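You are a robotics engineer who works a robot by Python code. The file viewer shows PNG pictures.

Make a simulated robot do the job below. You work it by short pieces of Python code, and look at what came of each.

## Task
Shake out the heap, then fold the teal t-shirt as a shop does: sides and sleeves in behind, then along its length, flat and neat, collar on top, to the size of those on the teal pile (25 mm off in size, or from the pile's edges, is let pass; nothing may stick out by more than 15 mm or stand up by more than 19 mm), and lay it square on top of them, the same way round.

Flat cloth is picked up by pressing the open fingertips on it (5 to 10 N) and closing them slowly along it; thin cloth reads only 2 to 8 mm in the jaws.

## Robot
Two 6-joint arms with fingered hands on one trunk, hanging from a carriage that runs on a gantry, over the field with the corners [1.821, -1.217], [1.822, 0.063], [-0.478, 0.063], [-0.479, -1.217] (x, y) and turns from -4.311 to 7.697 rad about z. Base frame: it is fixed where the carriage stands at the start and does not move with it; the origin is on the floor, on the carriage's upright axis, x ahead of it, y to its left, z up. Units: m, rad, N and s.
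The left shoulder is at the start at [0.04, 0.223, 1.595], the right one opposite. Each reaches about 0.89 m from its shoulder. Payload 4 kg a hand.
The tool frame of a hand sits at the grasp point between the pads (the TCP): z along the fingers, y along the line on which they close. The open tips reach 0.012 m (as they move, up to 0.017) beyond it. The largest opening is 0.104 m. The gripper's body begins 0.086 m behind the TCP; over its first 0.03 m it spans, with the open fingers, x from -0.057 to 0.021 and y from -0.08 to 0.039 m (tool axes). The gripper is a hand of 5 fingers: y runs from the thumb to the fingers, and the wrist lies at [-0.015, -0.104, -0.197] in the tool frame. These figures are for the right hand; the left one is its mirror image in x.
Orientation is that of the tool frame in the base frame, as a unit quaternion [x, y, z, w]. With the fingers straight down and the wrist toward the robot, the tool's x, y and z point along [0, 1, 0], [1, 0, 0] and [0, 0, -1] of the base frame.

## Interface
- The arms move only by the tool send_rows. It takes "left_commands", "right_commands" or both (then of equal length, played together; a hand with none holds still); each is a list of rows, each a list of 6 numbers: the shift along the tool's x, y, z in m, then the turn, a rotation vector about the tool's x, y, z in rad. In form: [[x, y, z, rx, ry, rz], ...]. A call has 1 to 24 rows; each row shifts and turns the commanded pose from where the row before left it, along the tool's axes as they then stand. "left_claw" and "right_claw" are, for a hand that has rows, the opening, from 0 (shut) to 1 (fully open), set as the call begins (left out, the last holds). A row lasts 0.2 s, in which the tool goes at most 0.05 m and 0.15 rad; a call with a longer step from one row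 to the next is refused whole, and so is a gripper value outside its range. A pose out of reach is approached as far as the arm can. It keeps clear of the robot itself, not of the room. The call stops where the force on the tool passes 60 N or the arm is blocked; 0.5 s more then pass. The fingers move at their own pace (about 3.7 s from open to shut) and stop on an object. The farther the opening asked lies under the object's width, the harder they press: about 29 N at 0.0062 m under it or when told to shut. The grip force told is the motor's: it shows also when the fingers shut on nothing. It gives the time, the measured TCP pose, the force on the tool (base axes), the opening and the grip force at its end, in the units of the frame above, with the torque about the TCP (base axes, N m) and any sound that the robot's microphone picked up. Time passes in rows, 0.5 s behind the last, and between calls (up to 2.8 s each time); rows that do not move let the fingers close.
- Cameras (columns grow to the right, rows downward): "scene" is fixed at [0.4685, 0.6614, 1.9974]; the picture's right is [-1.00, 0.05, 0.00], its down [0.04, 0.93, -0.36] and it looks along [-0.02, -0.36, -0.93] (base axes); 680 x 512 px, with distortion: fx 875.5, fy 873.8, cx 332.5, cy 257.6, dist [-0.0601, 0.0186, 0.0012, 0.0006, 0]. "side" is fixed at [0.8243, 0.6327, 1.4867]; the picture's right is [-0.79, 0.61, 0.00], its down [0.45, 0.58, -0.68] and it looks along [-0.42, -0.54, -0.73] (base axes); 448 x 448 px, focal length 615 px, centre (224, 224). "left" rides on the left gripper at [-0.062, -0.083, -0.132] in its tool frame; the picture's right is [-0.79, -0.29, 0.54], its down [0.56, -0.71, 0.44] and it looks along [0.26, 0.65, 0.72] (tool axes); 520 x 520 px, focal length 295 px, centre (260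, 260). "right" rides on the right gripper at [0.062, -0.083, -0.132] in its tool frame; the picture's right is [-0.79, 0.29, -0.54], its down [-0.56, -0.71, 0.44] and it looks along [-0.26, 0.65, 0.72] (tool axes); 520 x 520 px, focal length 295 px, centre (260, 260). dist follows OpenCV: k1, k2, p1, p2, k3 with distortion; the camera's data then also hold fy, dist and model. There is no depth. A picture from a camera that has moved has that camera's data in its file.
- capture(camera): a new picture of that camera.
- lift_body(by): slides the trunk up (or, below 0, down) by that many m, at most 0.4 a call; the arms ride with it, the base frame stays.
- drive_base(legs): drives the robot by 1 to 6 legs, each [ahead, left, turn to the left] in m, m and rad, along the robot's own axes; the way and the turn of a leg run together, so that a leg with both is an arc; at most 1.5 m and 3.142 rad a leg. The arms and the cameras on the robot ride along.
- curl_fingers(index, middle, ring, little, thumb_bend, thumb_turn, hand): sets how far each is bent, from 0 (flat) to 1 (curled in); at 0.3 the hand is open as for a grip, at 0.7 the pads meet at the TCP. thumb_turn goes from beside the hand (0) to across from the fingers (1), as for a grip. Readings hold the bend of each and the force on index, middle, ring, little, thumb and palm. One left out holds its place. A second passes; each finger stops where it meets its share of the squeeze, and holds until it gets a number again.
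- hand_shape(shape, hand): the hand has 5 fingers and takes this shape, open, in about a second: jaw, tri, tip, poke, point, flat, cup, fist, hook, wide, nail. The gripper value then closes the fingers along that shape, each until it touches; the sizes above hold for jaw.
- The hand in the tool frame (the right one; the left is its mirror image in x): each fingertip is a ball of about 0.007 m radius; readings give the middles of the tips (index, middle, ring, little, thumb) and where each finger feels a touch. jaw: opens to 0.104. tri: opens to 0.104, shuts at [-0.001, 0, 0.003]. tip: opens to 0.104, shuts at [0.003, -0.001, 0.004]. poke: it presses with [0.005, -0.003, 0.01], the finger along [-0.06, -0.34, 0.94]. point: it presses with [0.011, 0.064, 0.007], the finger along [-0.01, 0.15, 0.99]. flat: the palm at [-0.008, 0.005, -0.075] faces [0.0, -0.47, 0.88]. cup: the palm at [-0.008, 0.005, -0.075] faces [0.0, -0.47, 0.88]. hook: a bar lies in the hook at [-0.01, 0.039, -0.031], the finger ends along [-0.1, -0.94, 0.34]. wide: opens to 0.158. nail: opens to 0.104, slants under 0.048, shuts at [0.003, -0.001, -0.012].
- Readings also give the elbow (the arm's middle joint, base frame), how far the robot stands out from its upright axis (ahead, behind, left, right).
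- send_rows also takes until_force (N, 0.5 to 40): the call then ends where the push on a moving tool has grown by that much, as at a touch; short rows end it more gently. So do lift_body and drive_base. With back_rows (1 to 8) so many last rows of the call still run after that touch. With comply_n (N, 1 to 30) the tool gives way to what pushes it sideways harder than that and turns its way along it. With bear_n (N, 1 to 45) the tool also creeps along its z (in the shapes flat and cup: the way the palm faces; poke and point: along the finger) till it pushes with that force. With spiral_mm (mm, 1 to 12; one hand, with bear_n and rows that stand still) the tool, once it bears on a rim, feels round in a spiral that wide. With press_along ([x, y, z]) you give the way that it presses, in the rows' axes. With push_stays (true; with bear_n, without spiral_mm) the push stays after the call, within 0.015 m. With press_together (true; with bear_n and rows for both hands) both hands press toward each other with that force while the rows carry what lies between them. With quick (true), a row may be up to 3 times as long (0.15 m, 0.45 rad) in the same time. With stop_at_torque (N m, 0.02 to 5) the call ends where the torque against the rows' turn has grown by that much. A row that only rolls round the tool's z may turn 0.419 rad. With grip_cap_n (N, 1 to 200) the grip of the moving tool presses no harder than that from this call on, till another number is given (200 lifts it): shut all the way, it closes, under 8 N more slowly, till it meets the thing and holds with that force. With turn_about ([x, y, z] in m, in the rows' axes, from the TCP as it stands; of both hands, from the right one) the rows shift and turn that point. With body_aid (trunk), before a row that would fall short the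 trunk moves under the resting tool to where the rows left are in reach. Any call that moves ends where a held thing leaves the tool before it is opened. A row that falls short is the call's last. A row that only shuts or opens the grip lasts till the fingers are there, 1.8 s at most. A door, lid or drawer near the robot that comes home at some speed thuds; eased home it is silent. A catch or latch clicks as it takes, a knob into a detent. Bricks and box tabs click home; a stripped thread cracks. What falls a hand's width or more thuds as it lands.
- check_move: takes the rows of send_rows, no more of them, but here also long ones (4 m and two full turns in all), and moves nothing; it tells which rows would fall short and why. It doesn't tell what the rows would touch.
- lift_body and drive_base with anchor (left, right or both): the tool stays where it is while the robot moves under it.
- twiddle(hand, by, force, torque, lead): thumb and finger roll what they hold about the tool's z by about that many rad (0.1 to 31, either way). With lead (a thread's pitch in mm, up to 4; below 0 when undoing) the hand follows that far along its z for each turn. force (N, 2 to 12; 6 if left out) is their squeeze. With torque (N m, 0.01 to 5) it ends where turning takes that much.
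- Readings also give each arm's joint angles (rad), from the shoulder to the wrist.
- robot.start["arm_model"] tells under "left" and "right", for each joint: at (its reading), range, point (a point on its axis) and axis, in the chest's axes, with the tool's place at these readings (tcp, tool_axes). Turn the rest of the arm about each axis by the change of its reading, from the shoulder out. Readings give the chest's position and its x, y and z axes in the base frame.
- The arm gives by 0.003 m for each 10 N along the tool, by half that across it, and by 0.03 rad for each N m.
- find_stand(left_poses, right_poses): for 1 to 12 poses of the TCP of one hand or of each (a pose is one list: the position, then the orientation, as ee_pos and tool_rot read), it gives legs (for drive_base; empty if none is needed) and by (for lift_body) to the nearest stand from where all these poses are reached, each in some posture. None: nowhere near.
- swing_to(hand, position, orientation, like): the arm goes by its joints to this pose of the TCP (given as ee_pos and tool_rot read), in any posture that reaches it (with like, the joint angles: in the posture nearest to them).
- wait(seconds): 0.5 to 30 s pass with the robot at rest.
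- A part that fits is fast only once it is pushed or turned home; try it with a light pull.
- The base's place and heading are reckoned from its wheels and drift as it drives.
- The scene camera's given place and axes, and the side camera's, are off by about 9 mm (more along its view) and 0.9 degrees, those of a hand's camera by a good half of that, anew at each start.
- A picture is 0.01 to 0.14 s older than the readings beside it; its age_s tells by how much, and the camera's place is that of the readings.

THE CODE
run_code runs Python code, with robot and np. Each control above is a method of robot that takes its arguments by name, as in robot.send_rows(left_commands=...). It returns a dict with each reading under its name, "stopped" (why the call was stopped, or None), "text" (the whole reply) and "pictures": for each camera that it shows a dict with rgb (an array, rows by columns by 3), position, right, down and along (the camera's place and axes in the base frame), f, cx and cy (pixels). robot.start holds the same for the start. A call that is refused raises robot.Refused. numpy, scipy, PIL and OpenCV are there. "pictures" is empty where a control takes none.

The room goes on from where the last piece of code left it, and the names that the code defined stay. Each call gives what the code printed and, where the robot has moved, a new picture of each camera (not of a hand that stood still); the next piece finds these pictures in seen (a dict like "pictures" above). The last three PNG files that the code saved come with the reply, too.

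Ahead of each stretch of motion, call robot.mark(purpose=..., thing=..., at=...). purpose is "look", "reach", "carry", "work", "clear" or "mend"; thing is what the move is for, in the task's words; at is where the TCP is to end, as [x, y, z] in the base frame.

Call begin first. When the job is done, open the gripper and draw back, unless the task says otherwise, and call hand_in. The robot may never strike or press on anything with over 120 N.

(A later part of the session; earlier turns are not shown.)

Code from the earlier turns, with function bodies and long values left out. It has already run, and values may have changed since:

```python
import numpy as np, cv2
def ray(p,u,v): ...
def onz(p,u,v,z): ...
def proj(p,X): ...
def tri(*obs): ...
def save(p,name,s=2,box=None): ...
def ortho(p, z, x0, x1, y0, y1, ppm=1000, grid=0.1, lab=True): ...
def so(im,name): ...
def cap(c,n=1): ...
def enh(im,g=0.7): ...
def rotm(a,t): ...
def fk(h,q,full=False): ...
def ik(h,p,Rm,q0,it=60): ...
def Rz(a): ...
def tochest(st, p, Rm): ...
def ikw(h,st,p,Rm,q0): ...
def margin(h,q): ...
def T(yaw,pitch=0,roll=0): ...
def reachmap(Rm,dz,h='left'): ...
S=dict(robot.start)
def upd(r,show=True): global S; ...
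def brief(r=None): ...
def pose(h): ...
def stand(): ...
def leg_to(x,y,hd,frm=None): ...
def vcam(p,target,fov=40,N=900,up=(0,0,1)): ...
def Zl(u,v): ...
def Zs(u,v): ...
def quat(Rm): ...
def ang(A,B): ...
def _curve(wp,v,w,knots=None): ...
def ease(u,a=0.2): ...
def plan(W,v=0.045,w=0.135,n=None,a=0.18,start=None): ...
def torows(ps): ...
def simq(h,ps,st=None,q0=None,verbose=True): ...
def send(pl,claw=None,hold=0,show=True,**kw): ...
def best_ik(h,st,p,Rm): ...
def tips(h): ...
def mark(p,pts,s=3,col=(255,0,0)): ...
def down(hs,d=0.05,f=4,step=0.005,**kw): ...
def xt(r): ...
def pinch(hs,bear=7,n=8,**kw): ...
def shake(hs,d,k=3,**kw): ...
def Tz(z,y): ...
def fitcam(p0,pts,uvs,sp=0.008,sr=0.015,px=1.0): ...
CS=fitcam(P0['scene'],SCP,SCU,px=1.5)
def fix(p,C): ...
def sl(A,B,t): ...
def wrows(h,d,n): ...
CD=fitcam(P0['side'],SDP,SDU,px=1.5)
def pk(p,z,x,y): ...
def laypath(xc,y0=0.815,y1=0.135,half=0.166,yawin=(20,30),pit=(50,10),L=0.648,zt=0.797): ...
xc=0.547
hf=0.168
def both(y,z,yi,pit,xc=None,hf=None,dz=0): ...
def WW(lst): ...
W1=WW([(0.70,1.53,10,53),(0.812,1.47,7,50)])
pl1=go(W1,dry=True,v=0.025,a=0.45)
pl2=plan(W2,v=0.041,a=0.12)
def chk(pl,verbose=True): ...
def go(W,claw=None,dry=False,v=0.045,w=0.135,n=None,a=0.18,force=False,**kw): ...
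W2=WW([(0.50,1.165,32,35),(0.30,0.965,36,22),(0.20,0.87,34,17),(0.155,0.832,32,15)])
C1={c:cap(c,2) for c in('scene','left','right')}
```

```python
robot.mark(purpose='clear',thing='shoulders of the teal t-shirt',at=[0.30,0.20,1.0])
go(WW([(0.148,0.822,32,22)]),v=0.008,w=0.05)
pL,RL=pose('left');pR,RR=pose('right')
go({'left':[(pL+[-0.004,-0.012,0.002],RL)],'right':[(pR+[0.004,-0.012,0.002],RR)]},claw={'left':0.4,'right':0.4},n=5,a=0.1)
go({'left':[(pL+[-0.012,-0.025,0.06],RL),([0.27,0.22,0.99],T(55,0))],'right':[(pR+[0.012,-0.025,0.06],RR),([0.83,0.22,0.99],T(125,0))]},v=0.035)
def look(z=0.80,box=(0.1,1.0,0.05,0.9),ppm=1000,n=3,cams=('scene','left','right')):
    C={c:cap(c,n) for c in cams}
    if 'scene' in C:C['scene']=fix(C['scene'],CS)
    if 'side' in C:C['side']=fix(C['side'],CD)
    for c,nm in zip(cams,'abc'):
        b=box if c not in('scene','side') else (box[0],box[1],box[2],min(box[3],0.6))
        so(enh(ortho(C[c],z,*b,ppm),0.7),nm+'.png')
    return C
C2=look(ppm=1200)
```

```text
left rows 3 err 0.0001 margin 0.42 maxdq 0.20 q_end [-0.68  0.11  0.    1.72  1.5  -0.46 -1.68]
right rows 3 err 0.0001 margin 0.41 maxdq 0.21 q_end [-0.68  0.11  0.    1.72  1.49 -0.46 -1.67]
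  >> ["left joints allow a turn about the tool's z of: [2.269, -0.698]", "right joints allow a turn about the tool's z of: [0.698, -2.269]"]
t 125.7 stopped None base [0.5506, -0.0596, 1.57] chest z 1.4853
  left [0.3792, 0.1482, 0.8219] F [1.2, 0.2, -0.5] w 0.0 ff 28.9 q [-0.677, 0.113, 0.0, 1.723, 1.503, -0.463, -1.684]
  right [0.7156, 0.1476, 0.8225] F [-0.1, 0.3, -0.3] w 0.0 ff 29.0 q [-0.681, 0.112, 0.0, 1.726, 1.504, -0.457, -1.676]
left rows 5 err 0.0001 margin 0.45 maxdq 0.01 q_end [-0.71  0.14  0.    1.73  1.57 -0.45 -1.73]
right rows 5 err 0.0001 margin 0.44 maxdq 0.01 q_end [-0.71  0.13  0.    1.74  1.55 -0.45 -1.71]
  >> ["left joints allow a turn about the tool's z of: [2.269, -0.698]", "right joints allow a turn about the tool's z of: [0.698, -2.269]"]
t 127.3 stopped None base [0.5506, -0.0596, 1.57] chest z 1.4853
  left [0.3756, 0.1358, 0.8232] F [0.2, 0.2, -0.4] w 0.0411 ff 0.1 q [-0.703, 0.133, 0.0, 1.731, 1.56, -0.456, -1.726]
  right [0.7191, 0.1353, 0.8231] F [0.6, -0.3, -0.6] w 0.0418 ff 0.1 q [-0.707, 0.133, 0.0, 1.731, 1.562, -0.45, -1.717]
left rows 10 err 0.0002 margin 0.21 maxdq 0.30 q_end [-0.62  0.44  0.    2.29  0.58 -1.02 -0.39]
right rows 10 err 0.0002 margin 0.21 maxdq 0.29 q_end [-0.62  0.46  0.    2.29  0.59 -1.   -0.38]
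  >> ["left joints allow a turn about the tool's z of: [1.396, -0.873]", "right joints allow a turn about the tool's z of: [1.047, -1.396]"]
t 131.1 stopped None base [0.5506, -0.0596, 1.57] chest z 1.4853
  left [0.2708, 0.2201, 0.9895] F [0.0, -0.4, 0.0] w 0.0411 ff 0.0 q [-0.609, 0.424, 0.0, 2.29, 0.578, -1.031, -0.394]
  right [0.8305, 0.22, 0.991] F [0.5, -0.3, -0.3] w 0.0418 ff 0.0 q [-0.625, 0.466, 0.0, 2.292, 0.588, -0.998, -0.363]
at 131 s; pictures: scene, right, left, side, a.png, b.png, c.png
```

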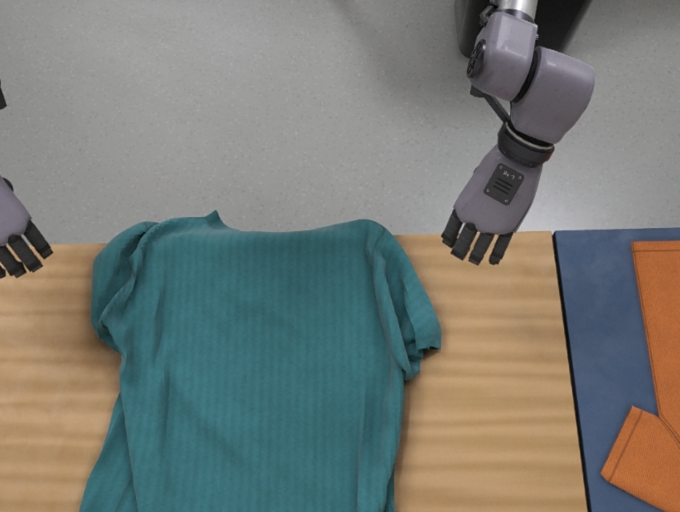

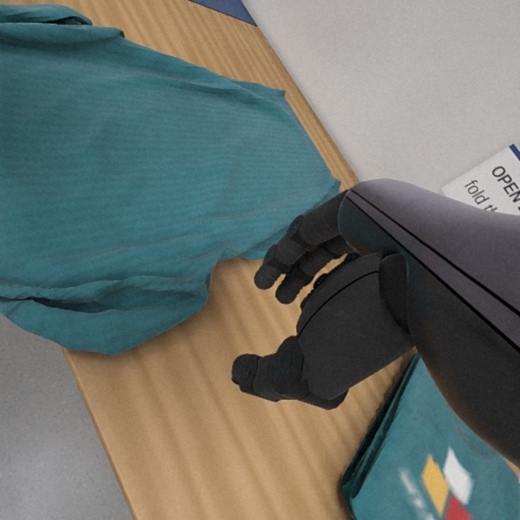

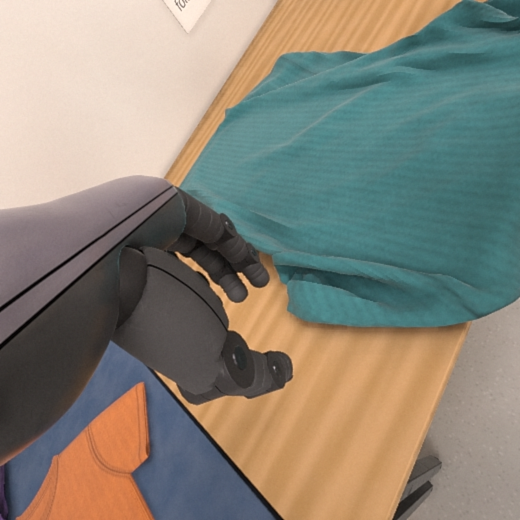

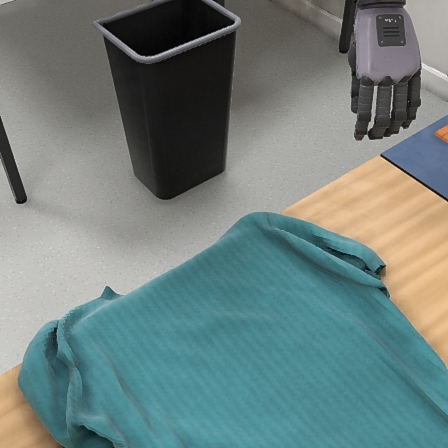

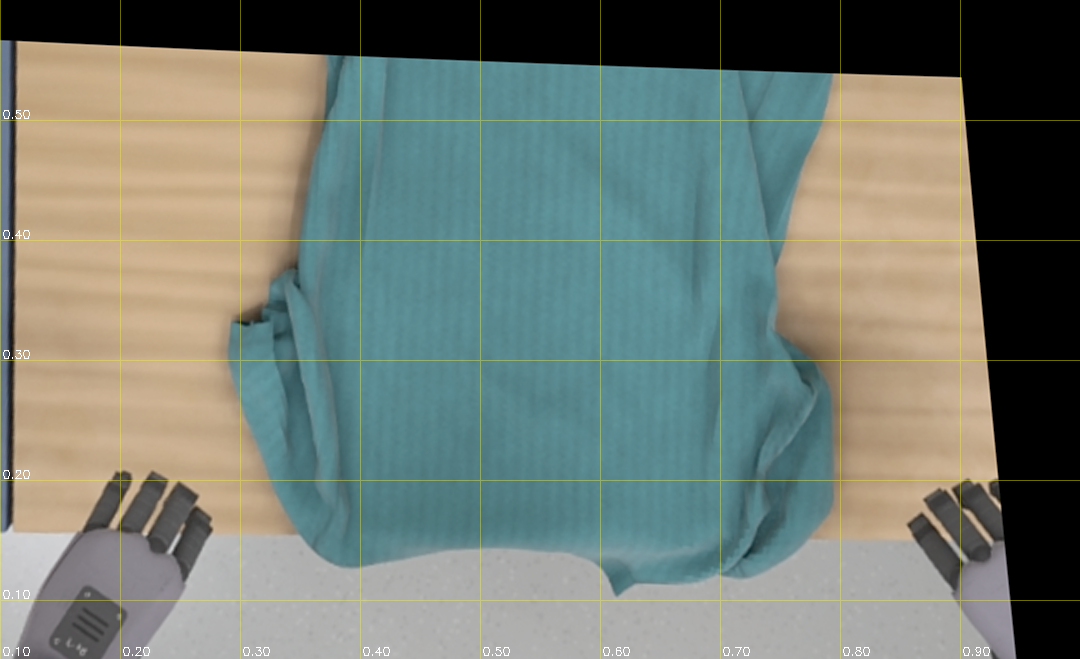

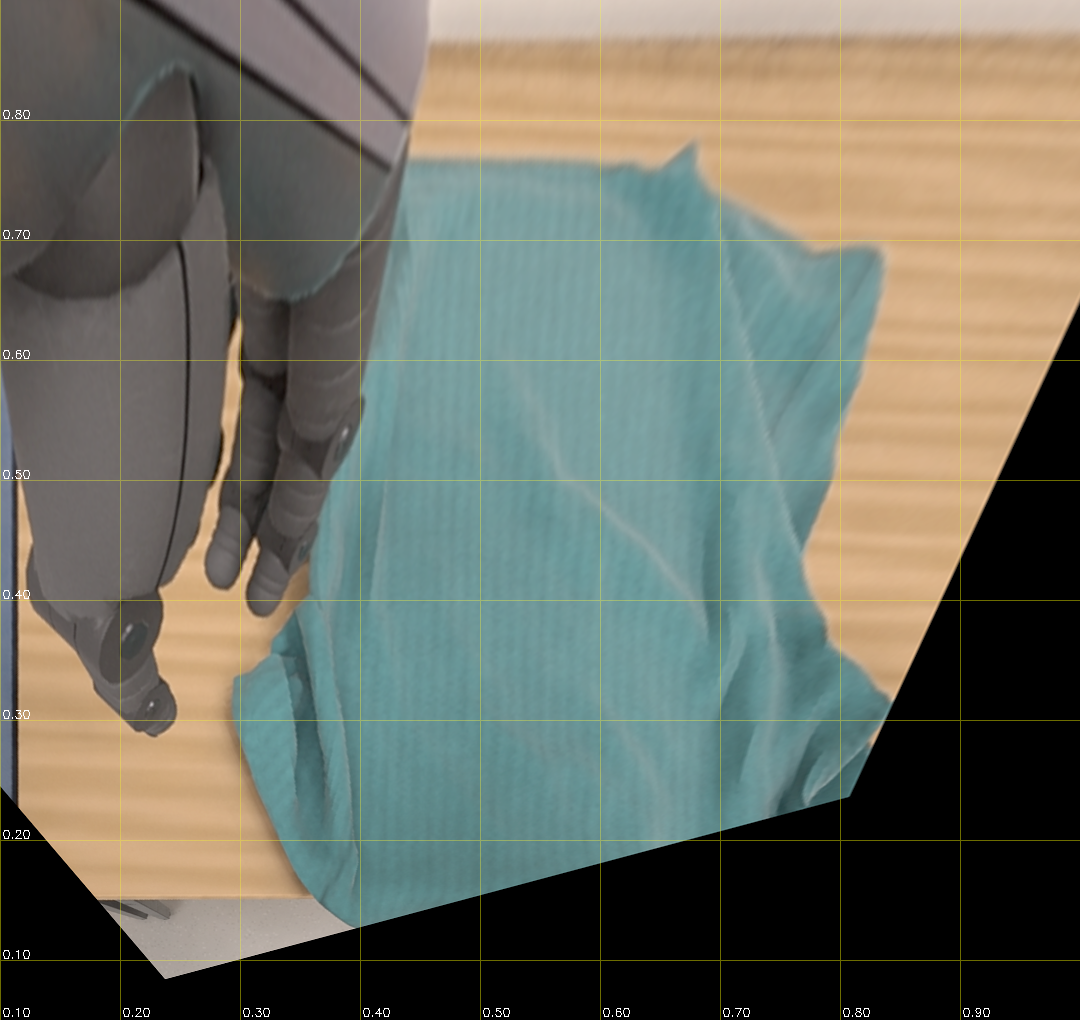

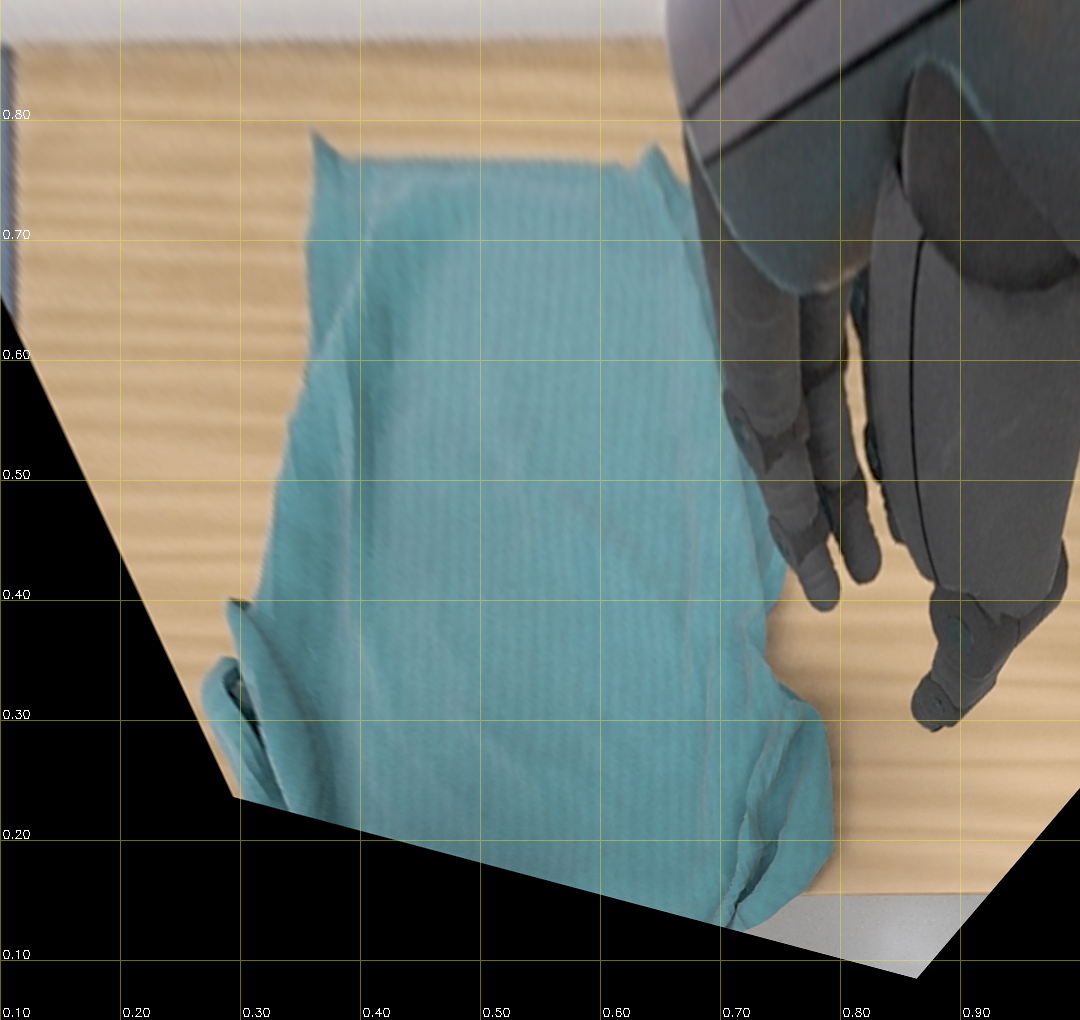

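```python
C2['side']=fix(cap('side',3),CD)
vl=vcam(C2['left'],[0.33,0.29,0.81],36,700);vr=vcam(C2['right'],[0.76,0.24,0.81],36,700)
so(np.hstack([enh(vl['rgb'],0.5),enh(vr['rgb'],0.5)]),'a.png')
vs1=vcam(C2['scene'],[0.33,0.29,0.81],13,700,up=(0,1,0));vs2=vcam(C2['scene'],[0.76,0.24,0.81],13,700,up=(0,1,0))
so(np.hstack([enh(vs1['rgb'],0.5),enh(vs2['rgb'],0.5)]),'b.png')
vd1=vcam(C2['side'],[0.33,0.29,0.81],14,700);vd2=vcam(C2['side'],[0.75,0.23,0.81],18,700)
so(np.hstack([enh(vd1['rgb'],0.6),enh(vd2['rgb'],0.6)]),'c.png')
```

```text
at 131 s; pictures: a.png, b.png, c.png
```

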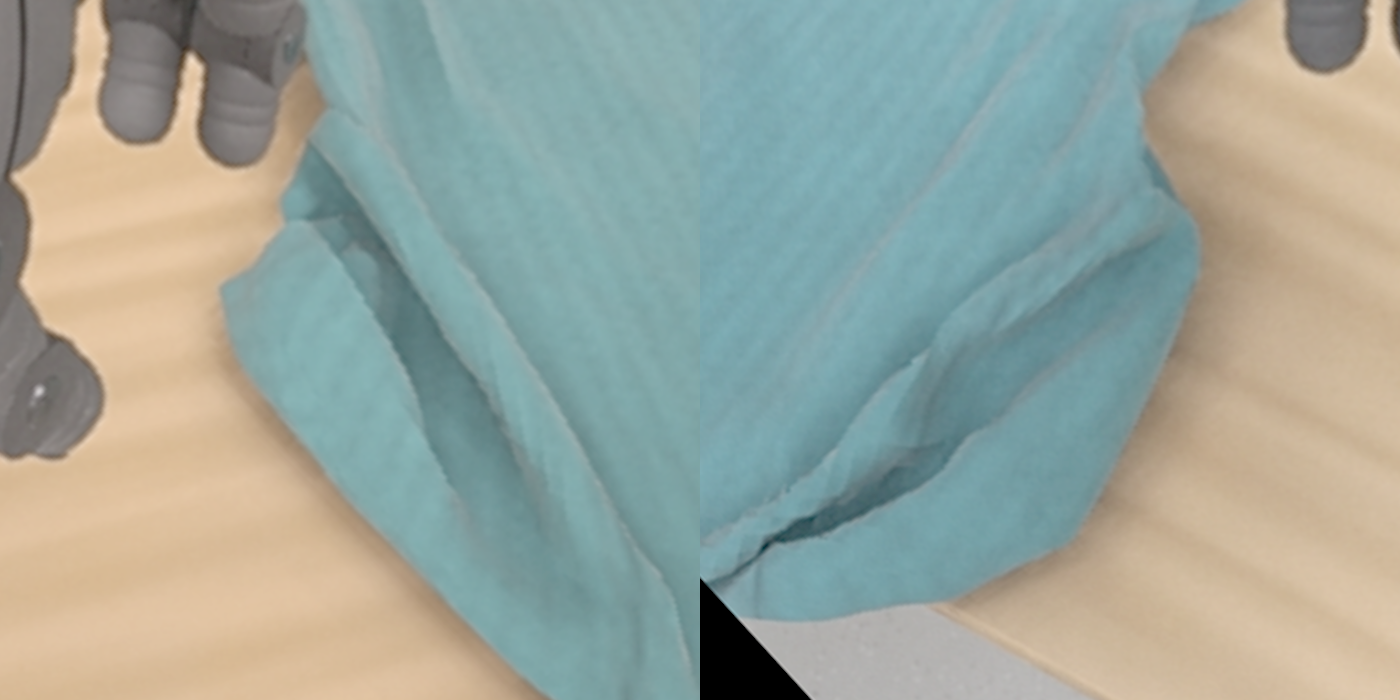

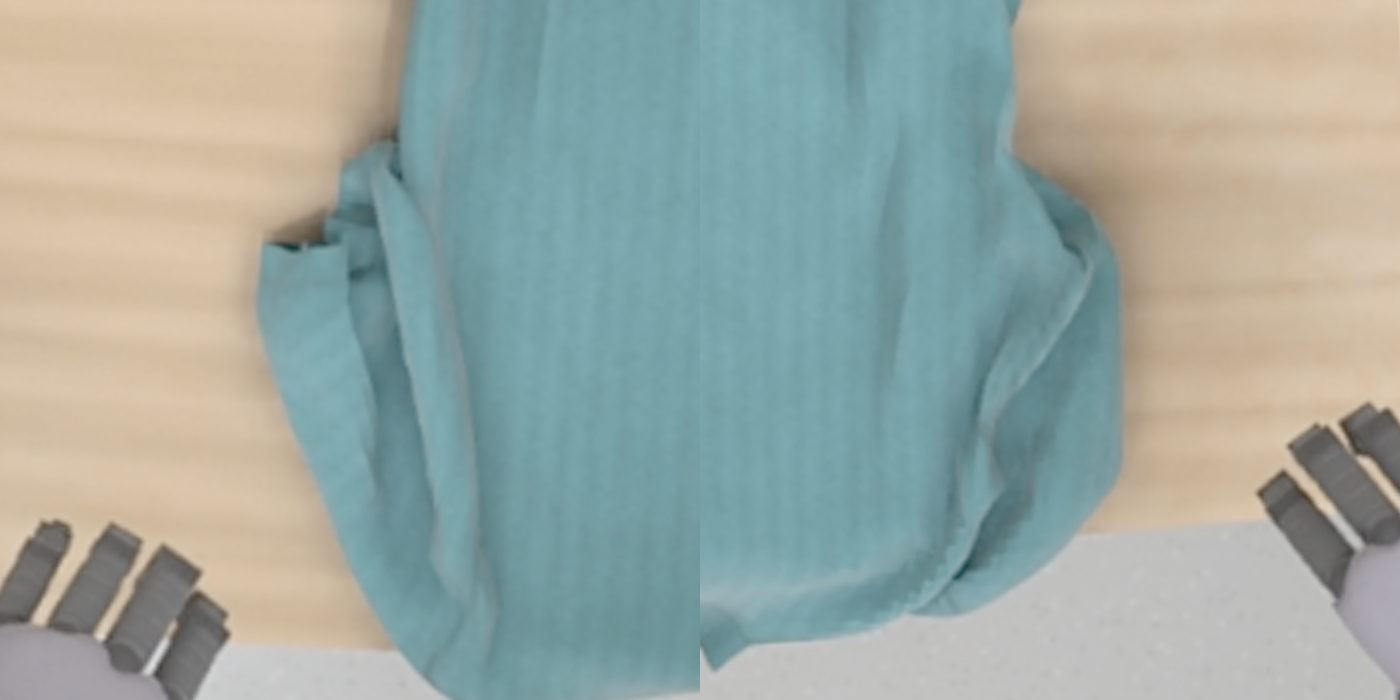

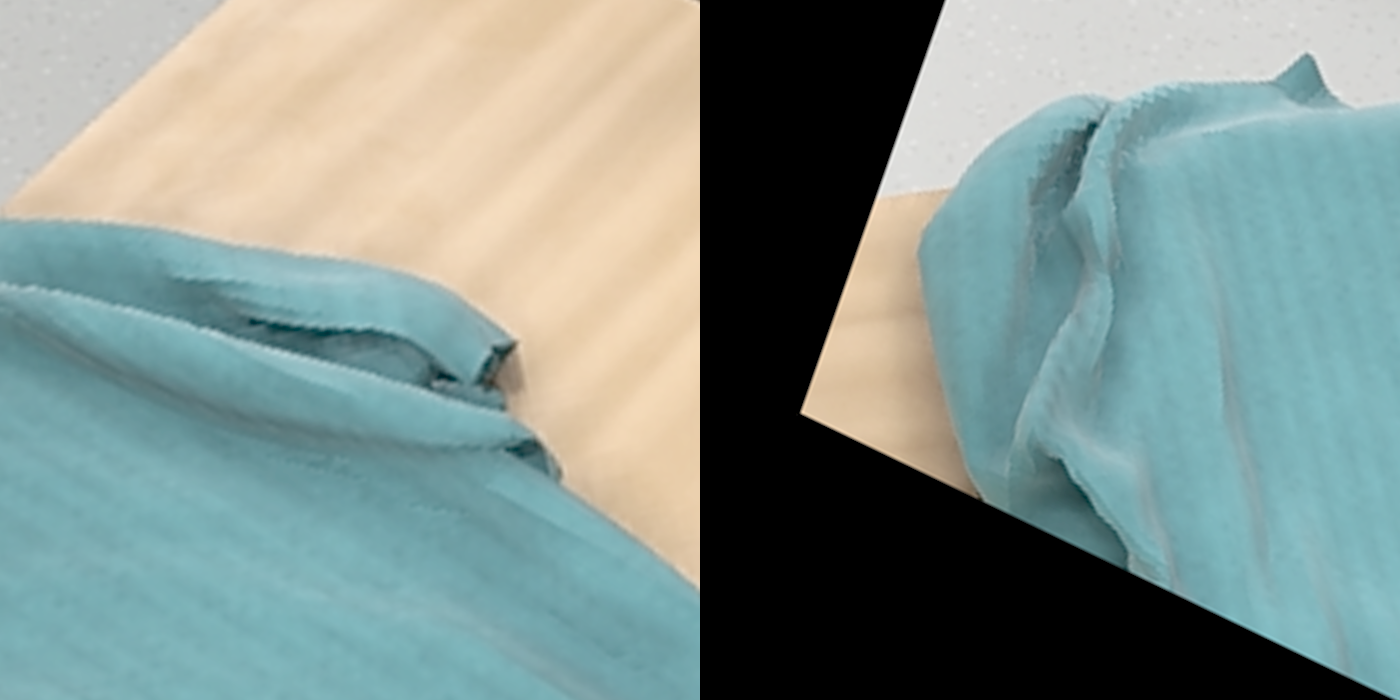

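```python
robot.mark(purpose='reach',thing='sleeves of the teal t-shirt',at=[0.304,0.313,0.81])
RLs=T(18);RRs=T(172)
go({'left':[([0.300,0.308,0.88],RLs),([0.304,0.313,0.828],RLs)],'right':[([0.79,0.262,0.88],RRs),([0.784,0.266,0.828],RRs)]},claw={'left':0.3,'right':0.3},v=0.035)
pinch(['left','right'],6,7)
```

```text
left rows 9 err 0.0000 margin 0.22 maxdq 0.16 q_end [-0.02  0.18  0.    1.41  0.83 -1.26 -1.45]
right rows 9 err 0.0000 margin 0.22 maxdq 0.18 q_end [-0.11  0.18  0.    1.5   0.83 -1.36 -1.57]
  >> ["left joints allow a turn about the tool's z of: [1.745, -1.92]", "right joints allow a turn about the tool's z of: [1.92, -1.571]"]
t 134.0 stopped None base [0.5506, -0.0596, 1.57] chest z 1.4853
  left [0.3031, 0.3128, 0.8286] F [0.3, 0.1, 0.2] w 0.0278 ff 0.0 q [-0.019, 0.182, 0.0, 1.412, 0.841, -1.257, -1.452]
  right [0.7839, 0.267, 0.8279] F [0.0, -0.3, -0.3] w 0.029 ff 0.0 q [-0.106, 0.18, 0.0, 1.503, 0.84, -1.354, -1.578]
t 140.3 stopped None base [0.5506, -0.0596, 1.57] chest z 1.4853
  left [0.3037, 0.3141, 0.8152] F [-0.2, -0.9, 5.7] w 0.0 ff 29.3 q [0.002, 0.173, 0.0, 1.344, 0.845, -1.225, -1.492]
  right [0.7836, 0.267, 0.8182] F [0.3, -0.8, -0.2] w 0.0 ff 29.1 q [-0.094, 0.173, 0.0, 1.457, 0.84, -1.333, -1.602]
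left finger forces [0.0, 0.0, 0.1, 0.1, 0.0, 0.0]
right finger forces [0.0, 0.0, 0.0, 0.0, 0.1, 0.0]
at 141 s; pictures: scene, right, left, side
```

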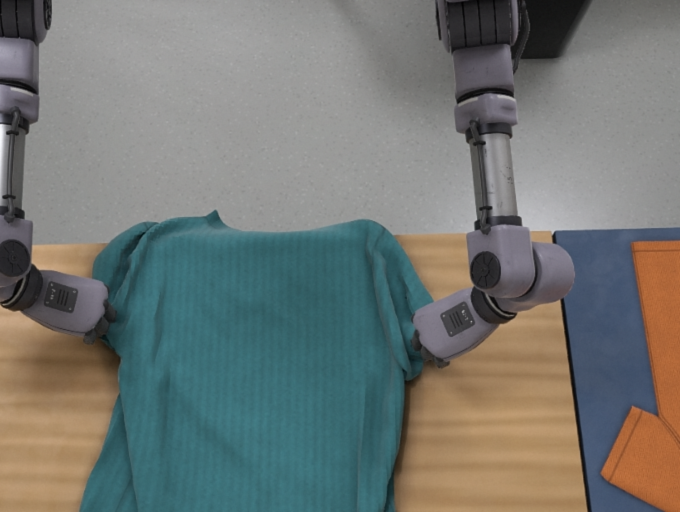

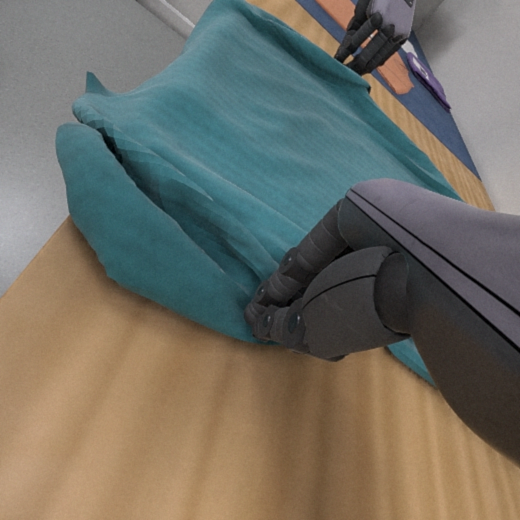

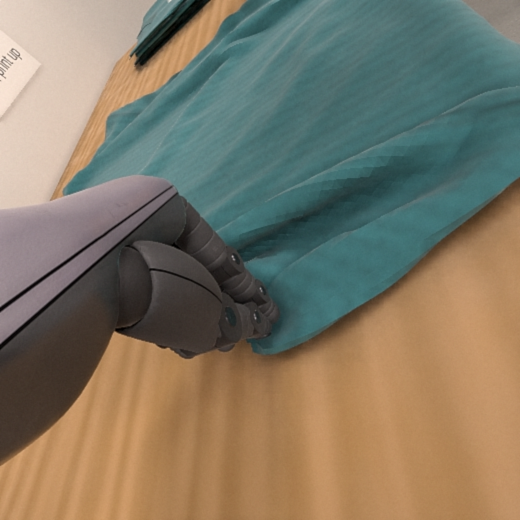

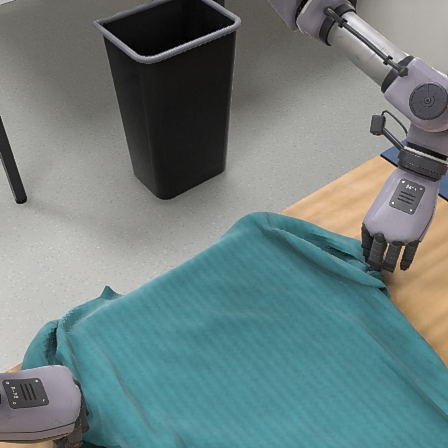

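```python
def zoomtips(nm='a.png',hs=('left','right'),n=2):
    ims=[]
    for h in hs:
        p=cap(h,n);cx=262 if h=='left' else 258
        ims.append(cv2.resize(enh(p['rgb'],0.55)[250:390,cx-70:cx+70],None,fx=5,fy=5,interpolation=cv2.INTER_CUBIC))
    so(np.hstack(ims),nm)
zoomtips();print(S['text'])
```

```text
time_s: 140.3
left_ee_pos: [0.3037, 0.3141, 0.8152]
left_tool_rot: [0.587, 0.81, 0.004, -0.001]
left_contact_force: [-0.2, -0.9, 5.7]
left_mean force: [-0.08, -0.91, 5.92]
left_torque: [0.07, -0.05, 0.01]
left_gripper_width: 0.0
left_finger_force: 29.3
left_shape: jaw
left_bend: [0.7, 0.71, 0.72, 0.72, 0.7, 1.0]
left_finger forces: [0.0, 0.0, 0.1, 0.1, 0.0, 0.0]
left_fingertips: [[-0.0059, 0.002, 0.0041], [0.0101, 0.0014, 0.0049], [0.0262, 0.0002, 0.0004], [0.0429, 0.001, -0.012], [0.0017, -0.0016, 0.003]]
left_joint angles: [0.002, 0.173, 0.0, 1.344, 0.845, -1.225, -1.492]
left_elbow: [0.265, 0.011, 1.146]
right_ee_pos: [0.7836, 0.267, 0.8182]
right_tool_rot: [-0.657, 0.754, 0.002, 0.001]
right_contact_force: [0.3, -0.8, -0.2]
right_mean force: [0.58, -0.73, -0.22]
right_torque: [0.1, 0.07, -0.06]
right_gripper_width: 0.0
right_finger_force: 29.1
right_shape: jaw
right_bend: [0.7, 0.71, 0.72, 0.72, 0.7, 1.0]
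right_finger forces: [0.0, 0.0, 0.0, 0.0, 0.1, 0.0]
right_fingertips: [[0.0066, 0.0021, 0.0034], [-0.0106, 0.0013, 0.0044], [-0.0258, 0.0011, -0.0002], [-0.0431, 0.0011, -0.012], [-0.0014, -0.0017, 0.0018]]
right_joint angles: [-0.094, 0.173, 0.0, 1.457, 0.84, -1.333, -1.602]
right_elbow: [0.83, -0.021, 1.145]
left joints allow a turn about the tool's z of: [1.745, -2.094]
right joints allow a turn about the tool's z of: [2.094, -1.571]
trunk travel left (down, up): [-0.658, 0.142]
robot x, y, heading: [0.5506, -0.0596, 1.57]
stands out: [0.44, 0.09, 0.4, 0.4]
chest position: [0.5476, -0.0596, 1.4853]
chest axes: [[-0.0021, 1.0, 0.0001], [-1.0, -0.0021, 0.0001], [0.0001, -0.0001, 1.0]]
at 144 s; pictures: a.png
```

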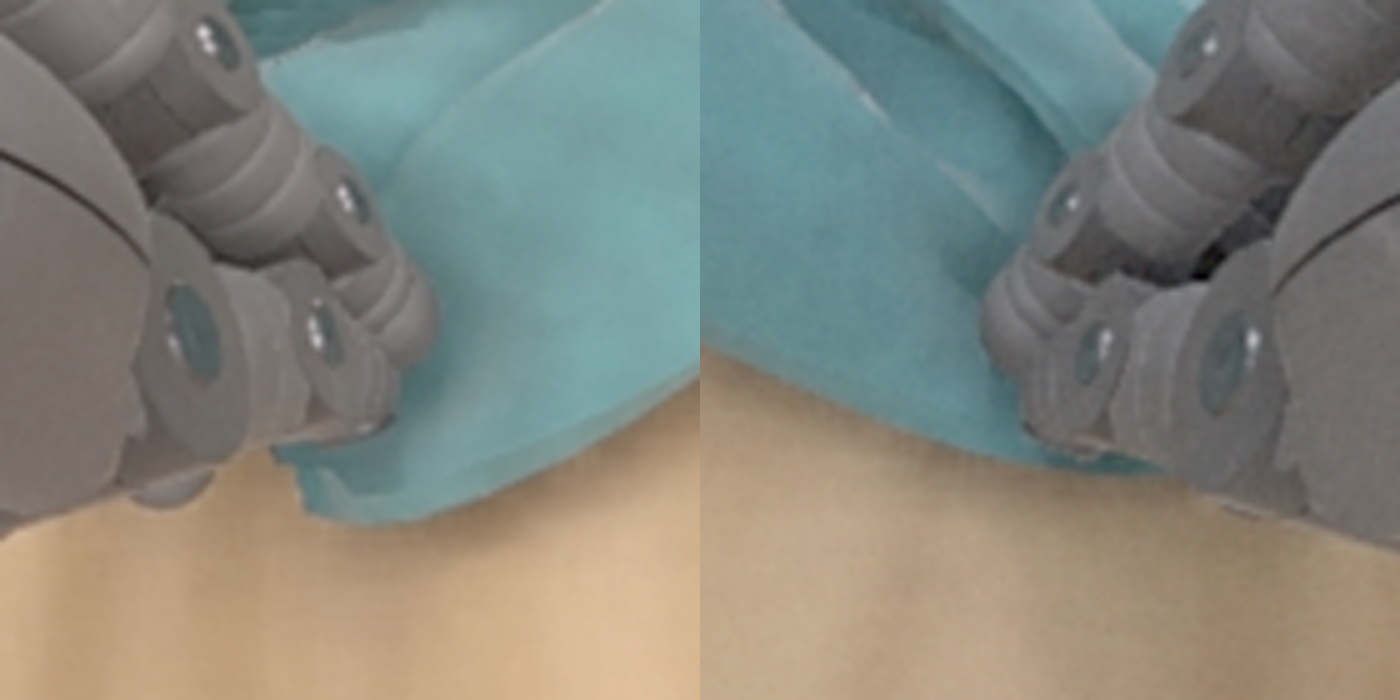

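```python
robot.mark(purpose='mend',thing='sleeves of the teal t-shirt (pinch again)',at=[0.304,0.305,0.812])
RLs=T(18,13);RRs=T(172,15)
pL,RL=pose('left');pR,RR=pose('right')
go({'left':[([0.304,0.308,0.842],RLs)],'right':[([0.784,0.264,0.845],RRs)]},v=0.012,w=0.08)
go({'left':[([0.305,0.304,0.842],RLs)],'right':[([0.783,0.262,0.845],RRs)]},claw={'left':0.42,'right':0.42},n=5,show=False)
D1={c:cap(c) for c in('left','right')}
ims=[]
for h in('left','right'):
    tp=tips(h);g=tp.copy();g[:,2]=0.80
    ims.append(enh(mark(D1[h],g[[0,1,4]],4),0.55)[220*4:420*4,170*4:350*4])
so(np.hstack(ims),'a.png');print(tips('left'),tips('right'))
```

```text
left rows 4 err 0.0000 margin 0.58 maxdq 0.11 q_end [-0.04  0.3   0.    1.38  1.21 -1.23 -1.58]
right rows 4 err 0.0000 margin 0.57 maxdq 0.13 q_end [-0.1   0.31  0.    1.43  1.25 -1.35 -1.7 ]
  >> ["left joints allow a turn about the tool's z of: [1.571, -2.443]", "right joints allow a turn about the tool's z of: [2.443, -1.396]"]
t 145.9 stopped None base [0.5506, -0.0596, 1.57] chest z 1.4853
  left [0.3034, 0.3075, 0.84] F [0.1, 0.1, 0.2] w 0.0 ff 6.1 q [-0.035, 0.295, 0.0, 1.365, 1.208, -1.237, -1.585]
  right [0.7837, 0.2632, 0.8446] F [0.4, -0.7, -1.3] w 0.0 ff 3.1 q [-0.101, 0.316, 0.0, 1.428, 1.258, -1.356, -1.7]
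left rows 5 err 0.0000 margin 0.70 maxdq 0.01 q_end [-0.06  0.3   0.    1.4   1.21 -1.23 -1.58]
right rows 5 err 0.0000 margin 0.65 maxdq 0.00 q_end [-0.11  0.31  0.    1.44  1.25 -1.35 -1.7 ]
[[0.3347 0.3048 0.8437]
 [0.3296 0.3218 0.8443]
 [0.3228 0.3389 0.8476]
 [0.3138 0.3587 0.8597]
 [0.2779 0.2954 0.8309]] [[0.7534 0.2585 0.8477]
 [0.7575 0.2761 0.8486]
 [0.7598 0.2938 0.8518]
 [0.7656 0.3142 0.8641]
 [0.8117 0.2591 0.8336]]
at 148 s; pictures: scene, right, left, side, a.png
```

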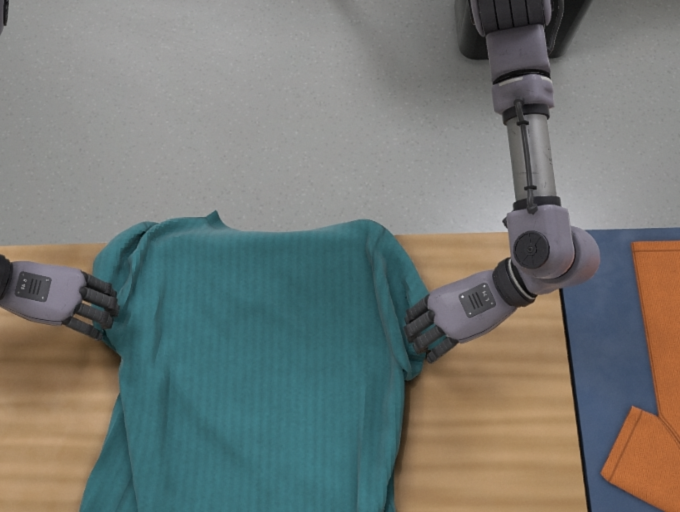

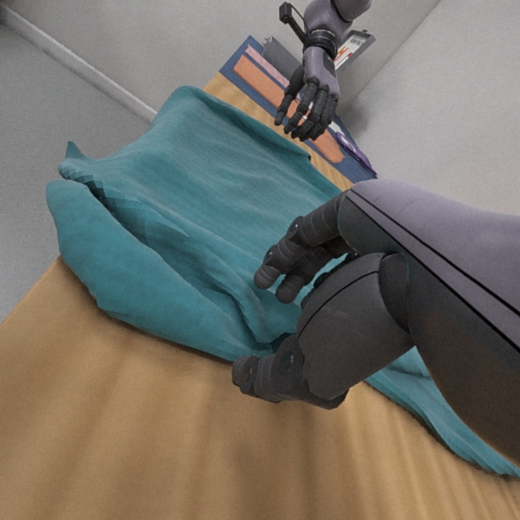

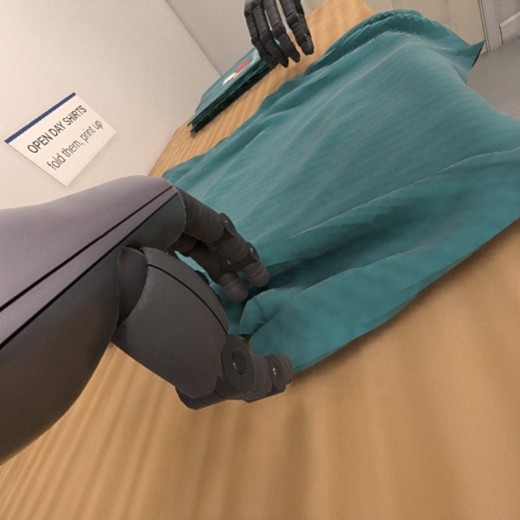

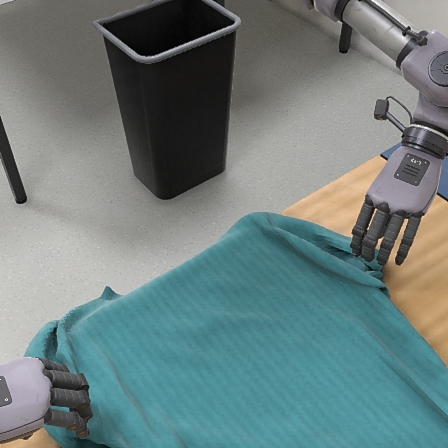

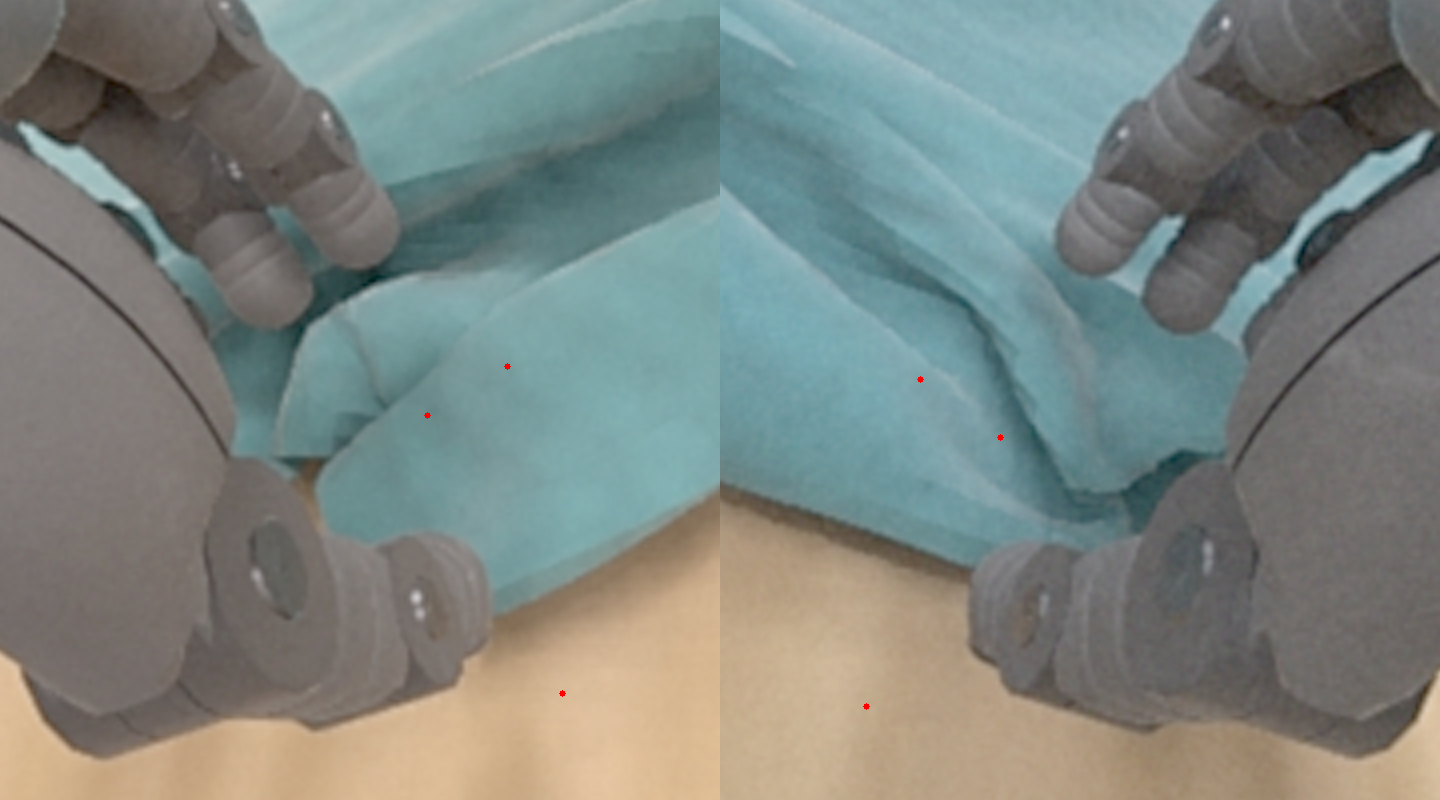

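```python
def pinch(hs,bear=8,n=8,claw=0.0,shift=None,**kw):
    a={}
    for h in hs:
        a[h+'_commands']=wrows(h,shift[h],n) if shift else [[0.]*6]*n
        if claw is not None:a[h+'_claw']=claw
    pa=np.mean([pose(h)[1].T@np.array([0,0,-1.]) for h in hs],0);pa/=np.linalg.norm(pa)
    r=upd(robot.send_rows(**a,bear_n=bear,press_along=[float(x) for x in pa],**kw));xt(r)
    for h in hs:
        f=np.array(S[h+'_fingertips']);print(h,'ff',S[h+'_finger forces'],'tip y (i,m,t)',f[[0,1,4],1],'z',tips(h)[[0,1,4],2])
    return r
go({'left':[([0.307,0.304,0.820],RLs)],'right':[([0.777,0.262,0.821],RRs)]},v=0.012,show=False)
pinch(['left','right'],8,2,claw=None)
pinch(['left','right'],8,8)
zoomtips()
```

```text
left rows 3 err 0.0002 margin 0.68 maxdq 0.05 q_end [-0.02  0.28  0.    1.29  1.21 -1.21 -1.65]
right rows 3 err 0.0000 margin 0.66 maxdq 0.05 q_end [-0.06  0.28  0.    1.32  1.23 -1.33 -1.77]
t 149.8 stopped None base [0.5506, -0.0597, 1.57] chest z 1.4857
  left [0.3051, 0.3049, 0.8186] F [-2.1, -2.9, 13.4] w 0.0435 ff 0.0 q [-0.009, 0.272, 0.0, 1.271, 1.199, -1.21, -1.656]
  right [0.778, 0.2628, 0.8191] F [3.2, -2.3, 11.6] w 0.0429 ff 0.0 q [-0.063, 0.278, 0.0, 1.314, 1.227, -1.325, -1.77]
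left ff [0.0, 0.0, 0.0, 0.0, 13.2, 0.0] tip y (i,m,t) [ 0.0286  0.0291 -0.0292] z [0.8212 0.8216 0.8093]
right ff [0.0, 0.1, 0.0, 0.0, 12.5, 0.1] tip y (i,m,t) [ 0.0292  0.0278 -0.0279] z [0.8221 0.8229 0.8093]
t 153.9 stopped None base [0.5506, -0.0596, 1.57] chest z 1.4854
  left [0.3067, 0.305, 0.8152] F [-1.2, -1.1, 8.2] w 0.0 ff 29.6 q [-0.002, 0.271, 0.0, 1.248, 1.215, -1.204, -1.679]
  right [0.7765, 0.2633, 0.8142] F [1.3, -2.9, 9.9] w 0.0 ff 29.3 q [-0.051, 0.274, 0.0, 1.278, 1.243, -1.321, -1.799]
left ff [0.0, 0.0, 0.1, 0.0, 5.3, 0.1] tip y (i,m,t) [ 0.0056  0.0049 -0.0104] z [0.8122 0.8123 0.8098]
right ff [0.0, 0.1, 0.1, 0.0, 1.0, 0.0] tip y (i,m,t) [ 0.003   0.0031 -0.0084] z [0.812  0.8104 0.809 ]
at 156 s; pictures: scene, right, left, side, a.png
```

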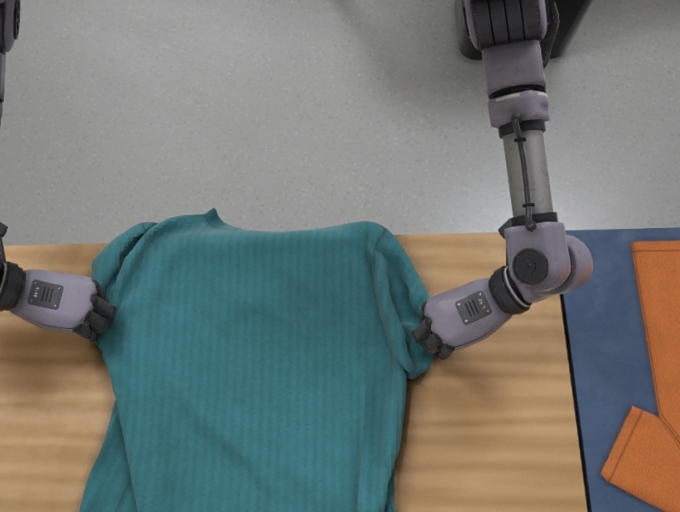

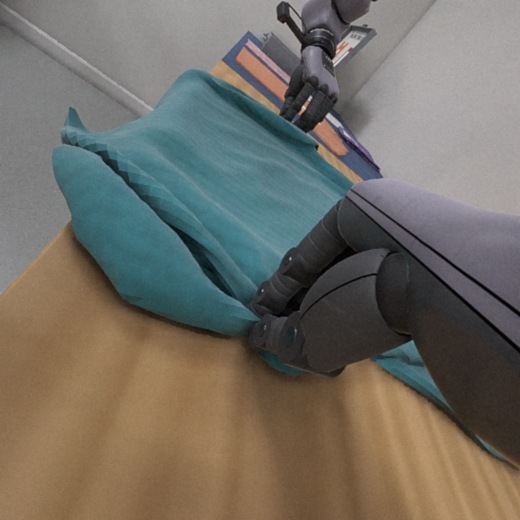

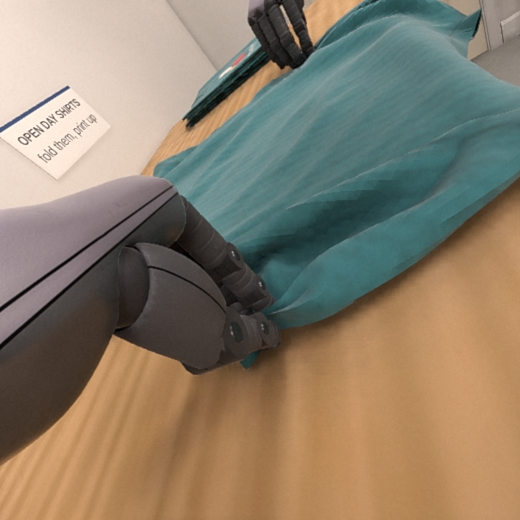

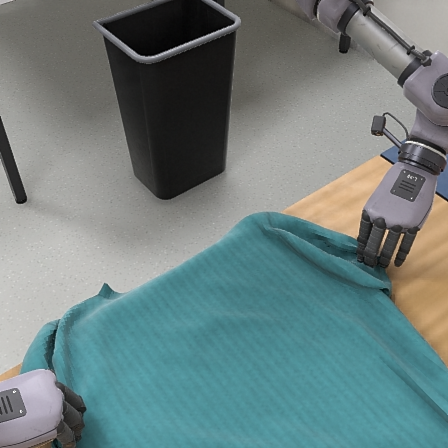

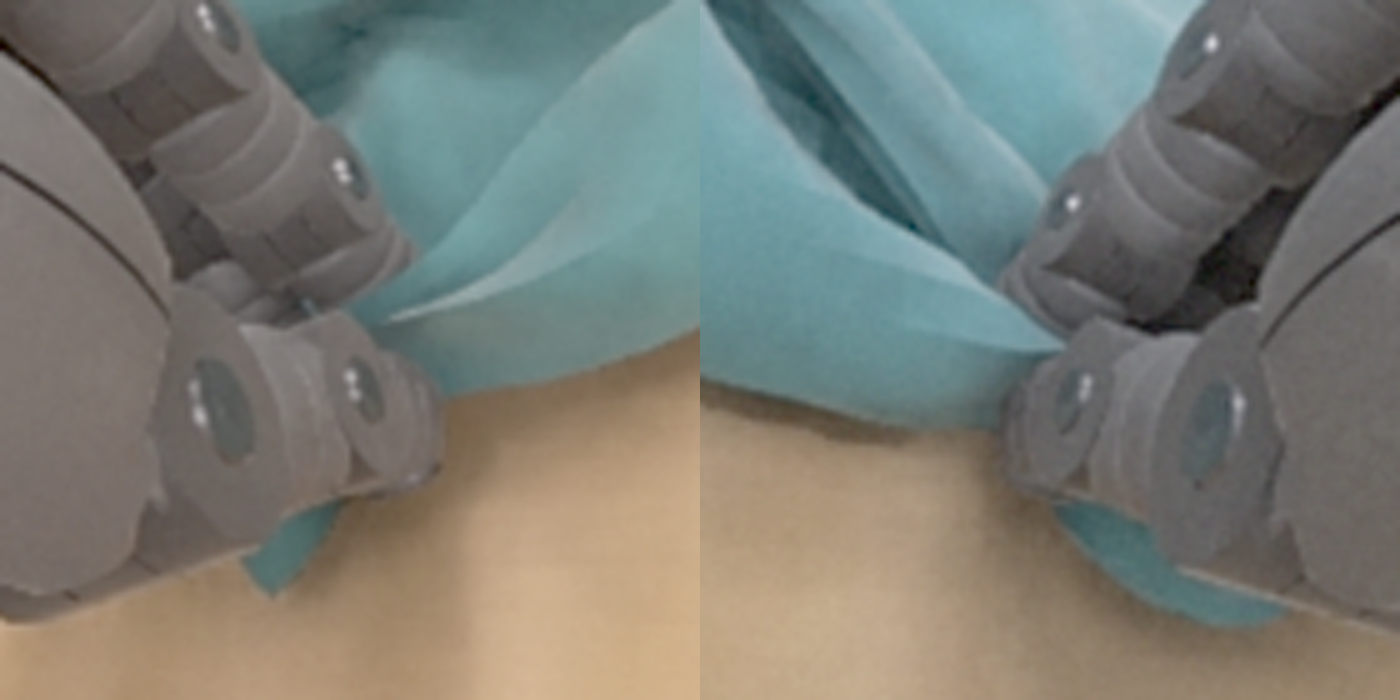

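```python
ZT=0.801
robot.mark(purpose='work',thing='spread the sleeves of the teal t-shirt',at=[0.185,0.215,0.84])
go({'left':[([0.295,0.298,0.85],T(22,12)),([0.235,0.26,0.875],T(45,8)),([0.185,0.215,0.845],T(62,5))],'right':[([0.785,0.258,0.85],T(168,14)),([0.835,0.23,0.885],T(148,8)),([0.878,0.20,0.865],T(128,5))]},v=0.02,w=0.08)
C3=look(0.805,ppm=1200,n=2)
```

```text
left rows 13 err 0.0002 margin 0.61 maxdq 0.10 q_end [-0.54  0.49  0.    1.72  1.01 -0.54 -0.8 ]
right rows 13 err 0.0002 margin 0.57 maxdq 0.11 q_end [-0.58  0.5   0.    1.83  1.04 -0.65 -0.91]
  >> ["left joints allow a turn about the tool's z of: [2.443, -3.491]", "right joints allow a turn about the tool's z of: [3.665, -2.269]"]
t 158.7 stopped None base [0.5506, -0.0596, 1.57] chest z 1.4853
  left [0.1875, 0.2151, 0.8429] F [8.6, 0.2, 0.2] w 0.0 ff 29.3 q [-0.532, 0.487, 0.0, 1.71, 1.021, -0.543, -0.817]
  right [0.8759, 0.199, 0.8625] F [-7.7, 0.4, -0.7] w 0.0 ff 28.8 q [-0.583, 0.499, 0.0, 1.826, 1.051, -0.653, -0.92]
at 159 s; pictures: scene, right, left, side, a.png, b.png, c.png
```

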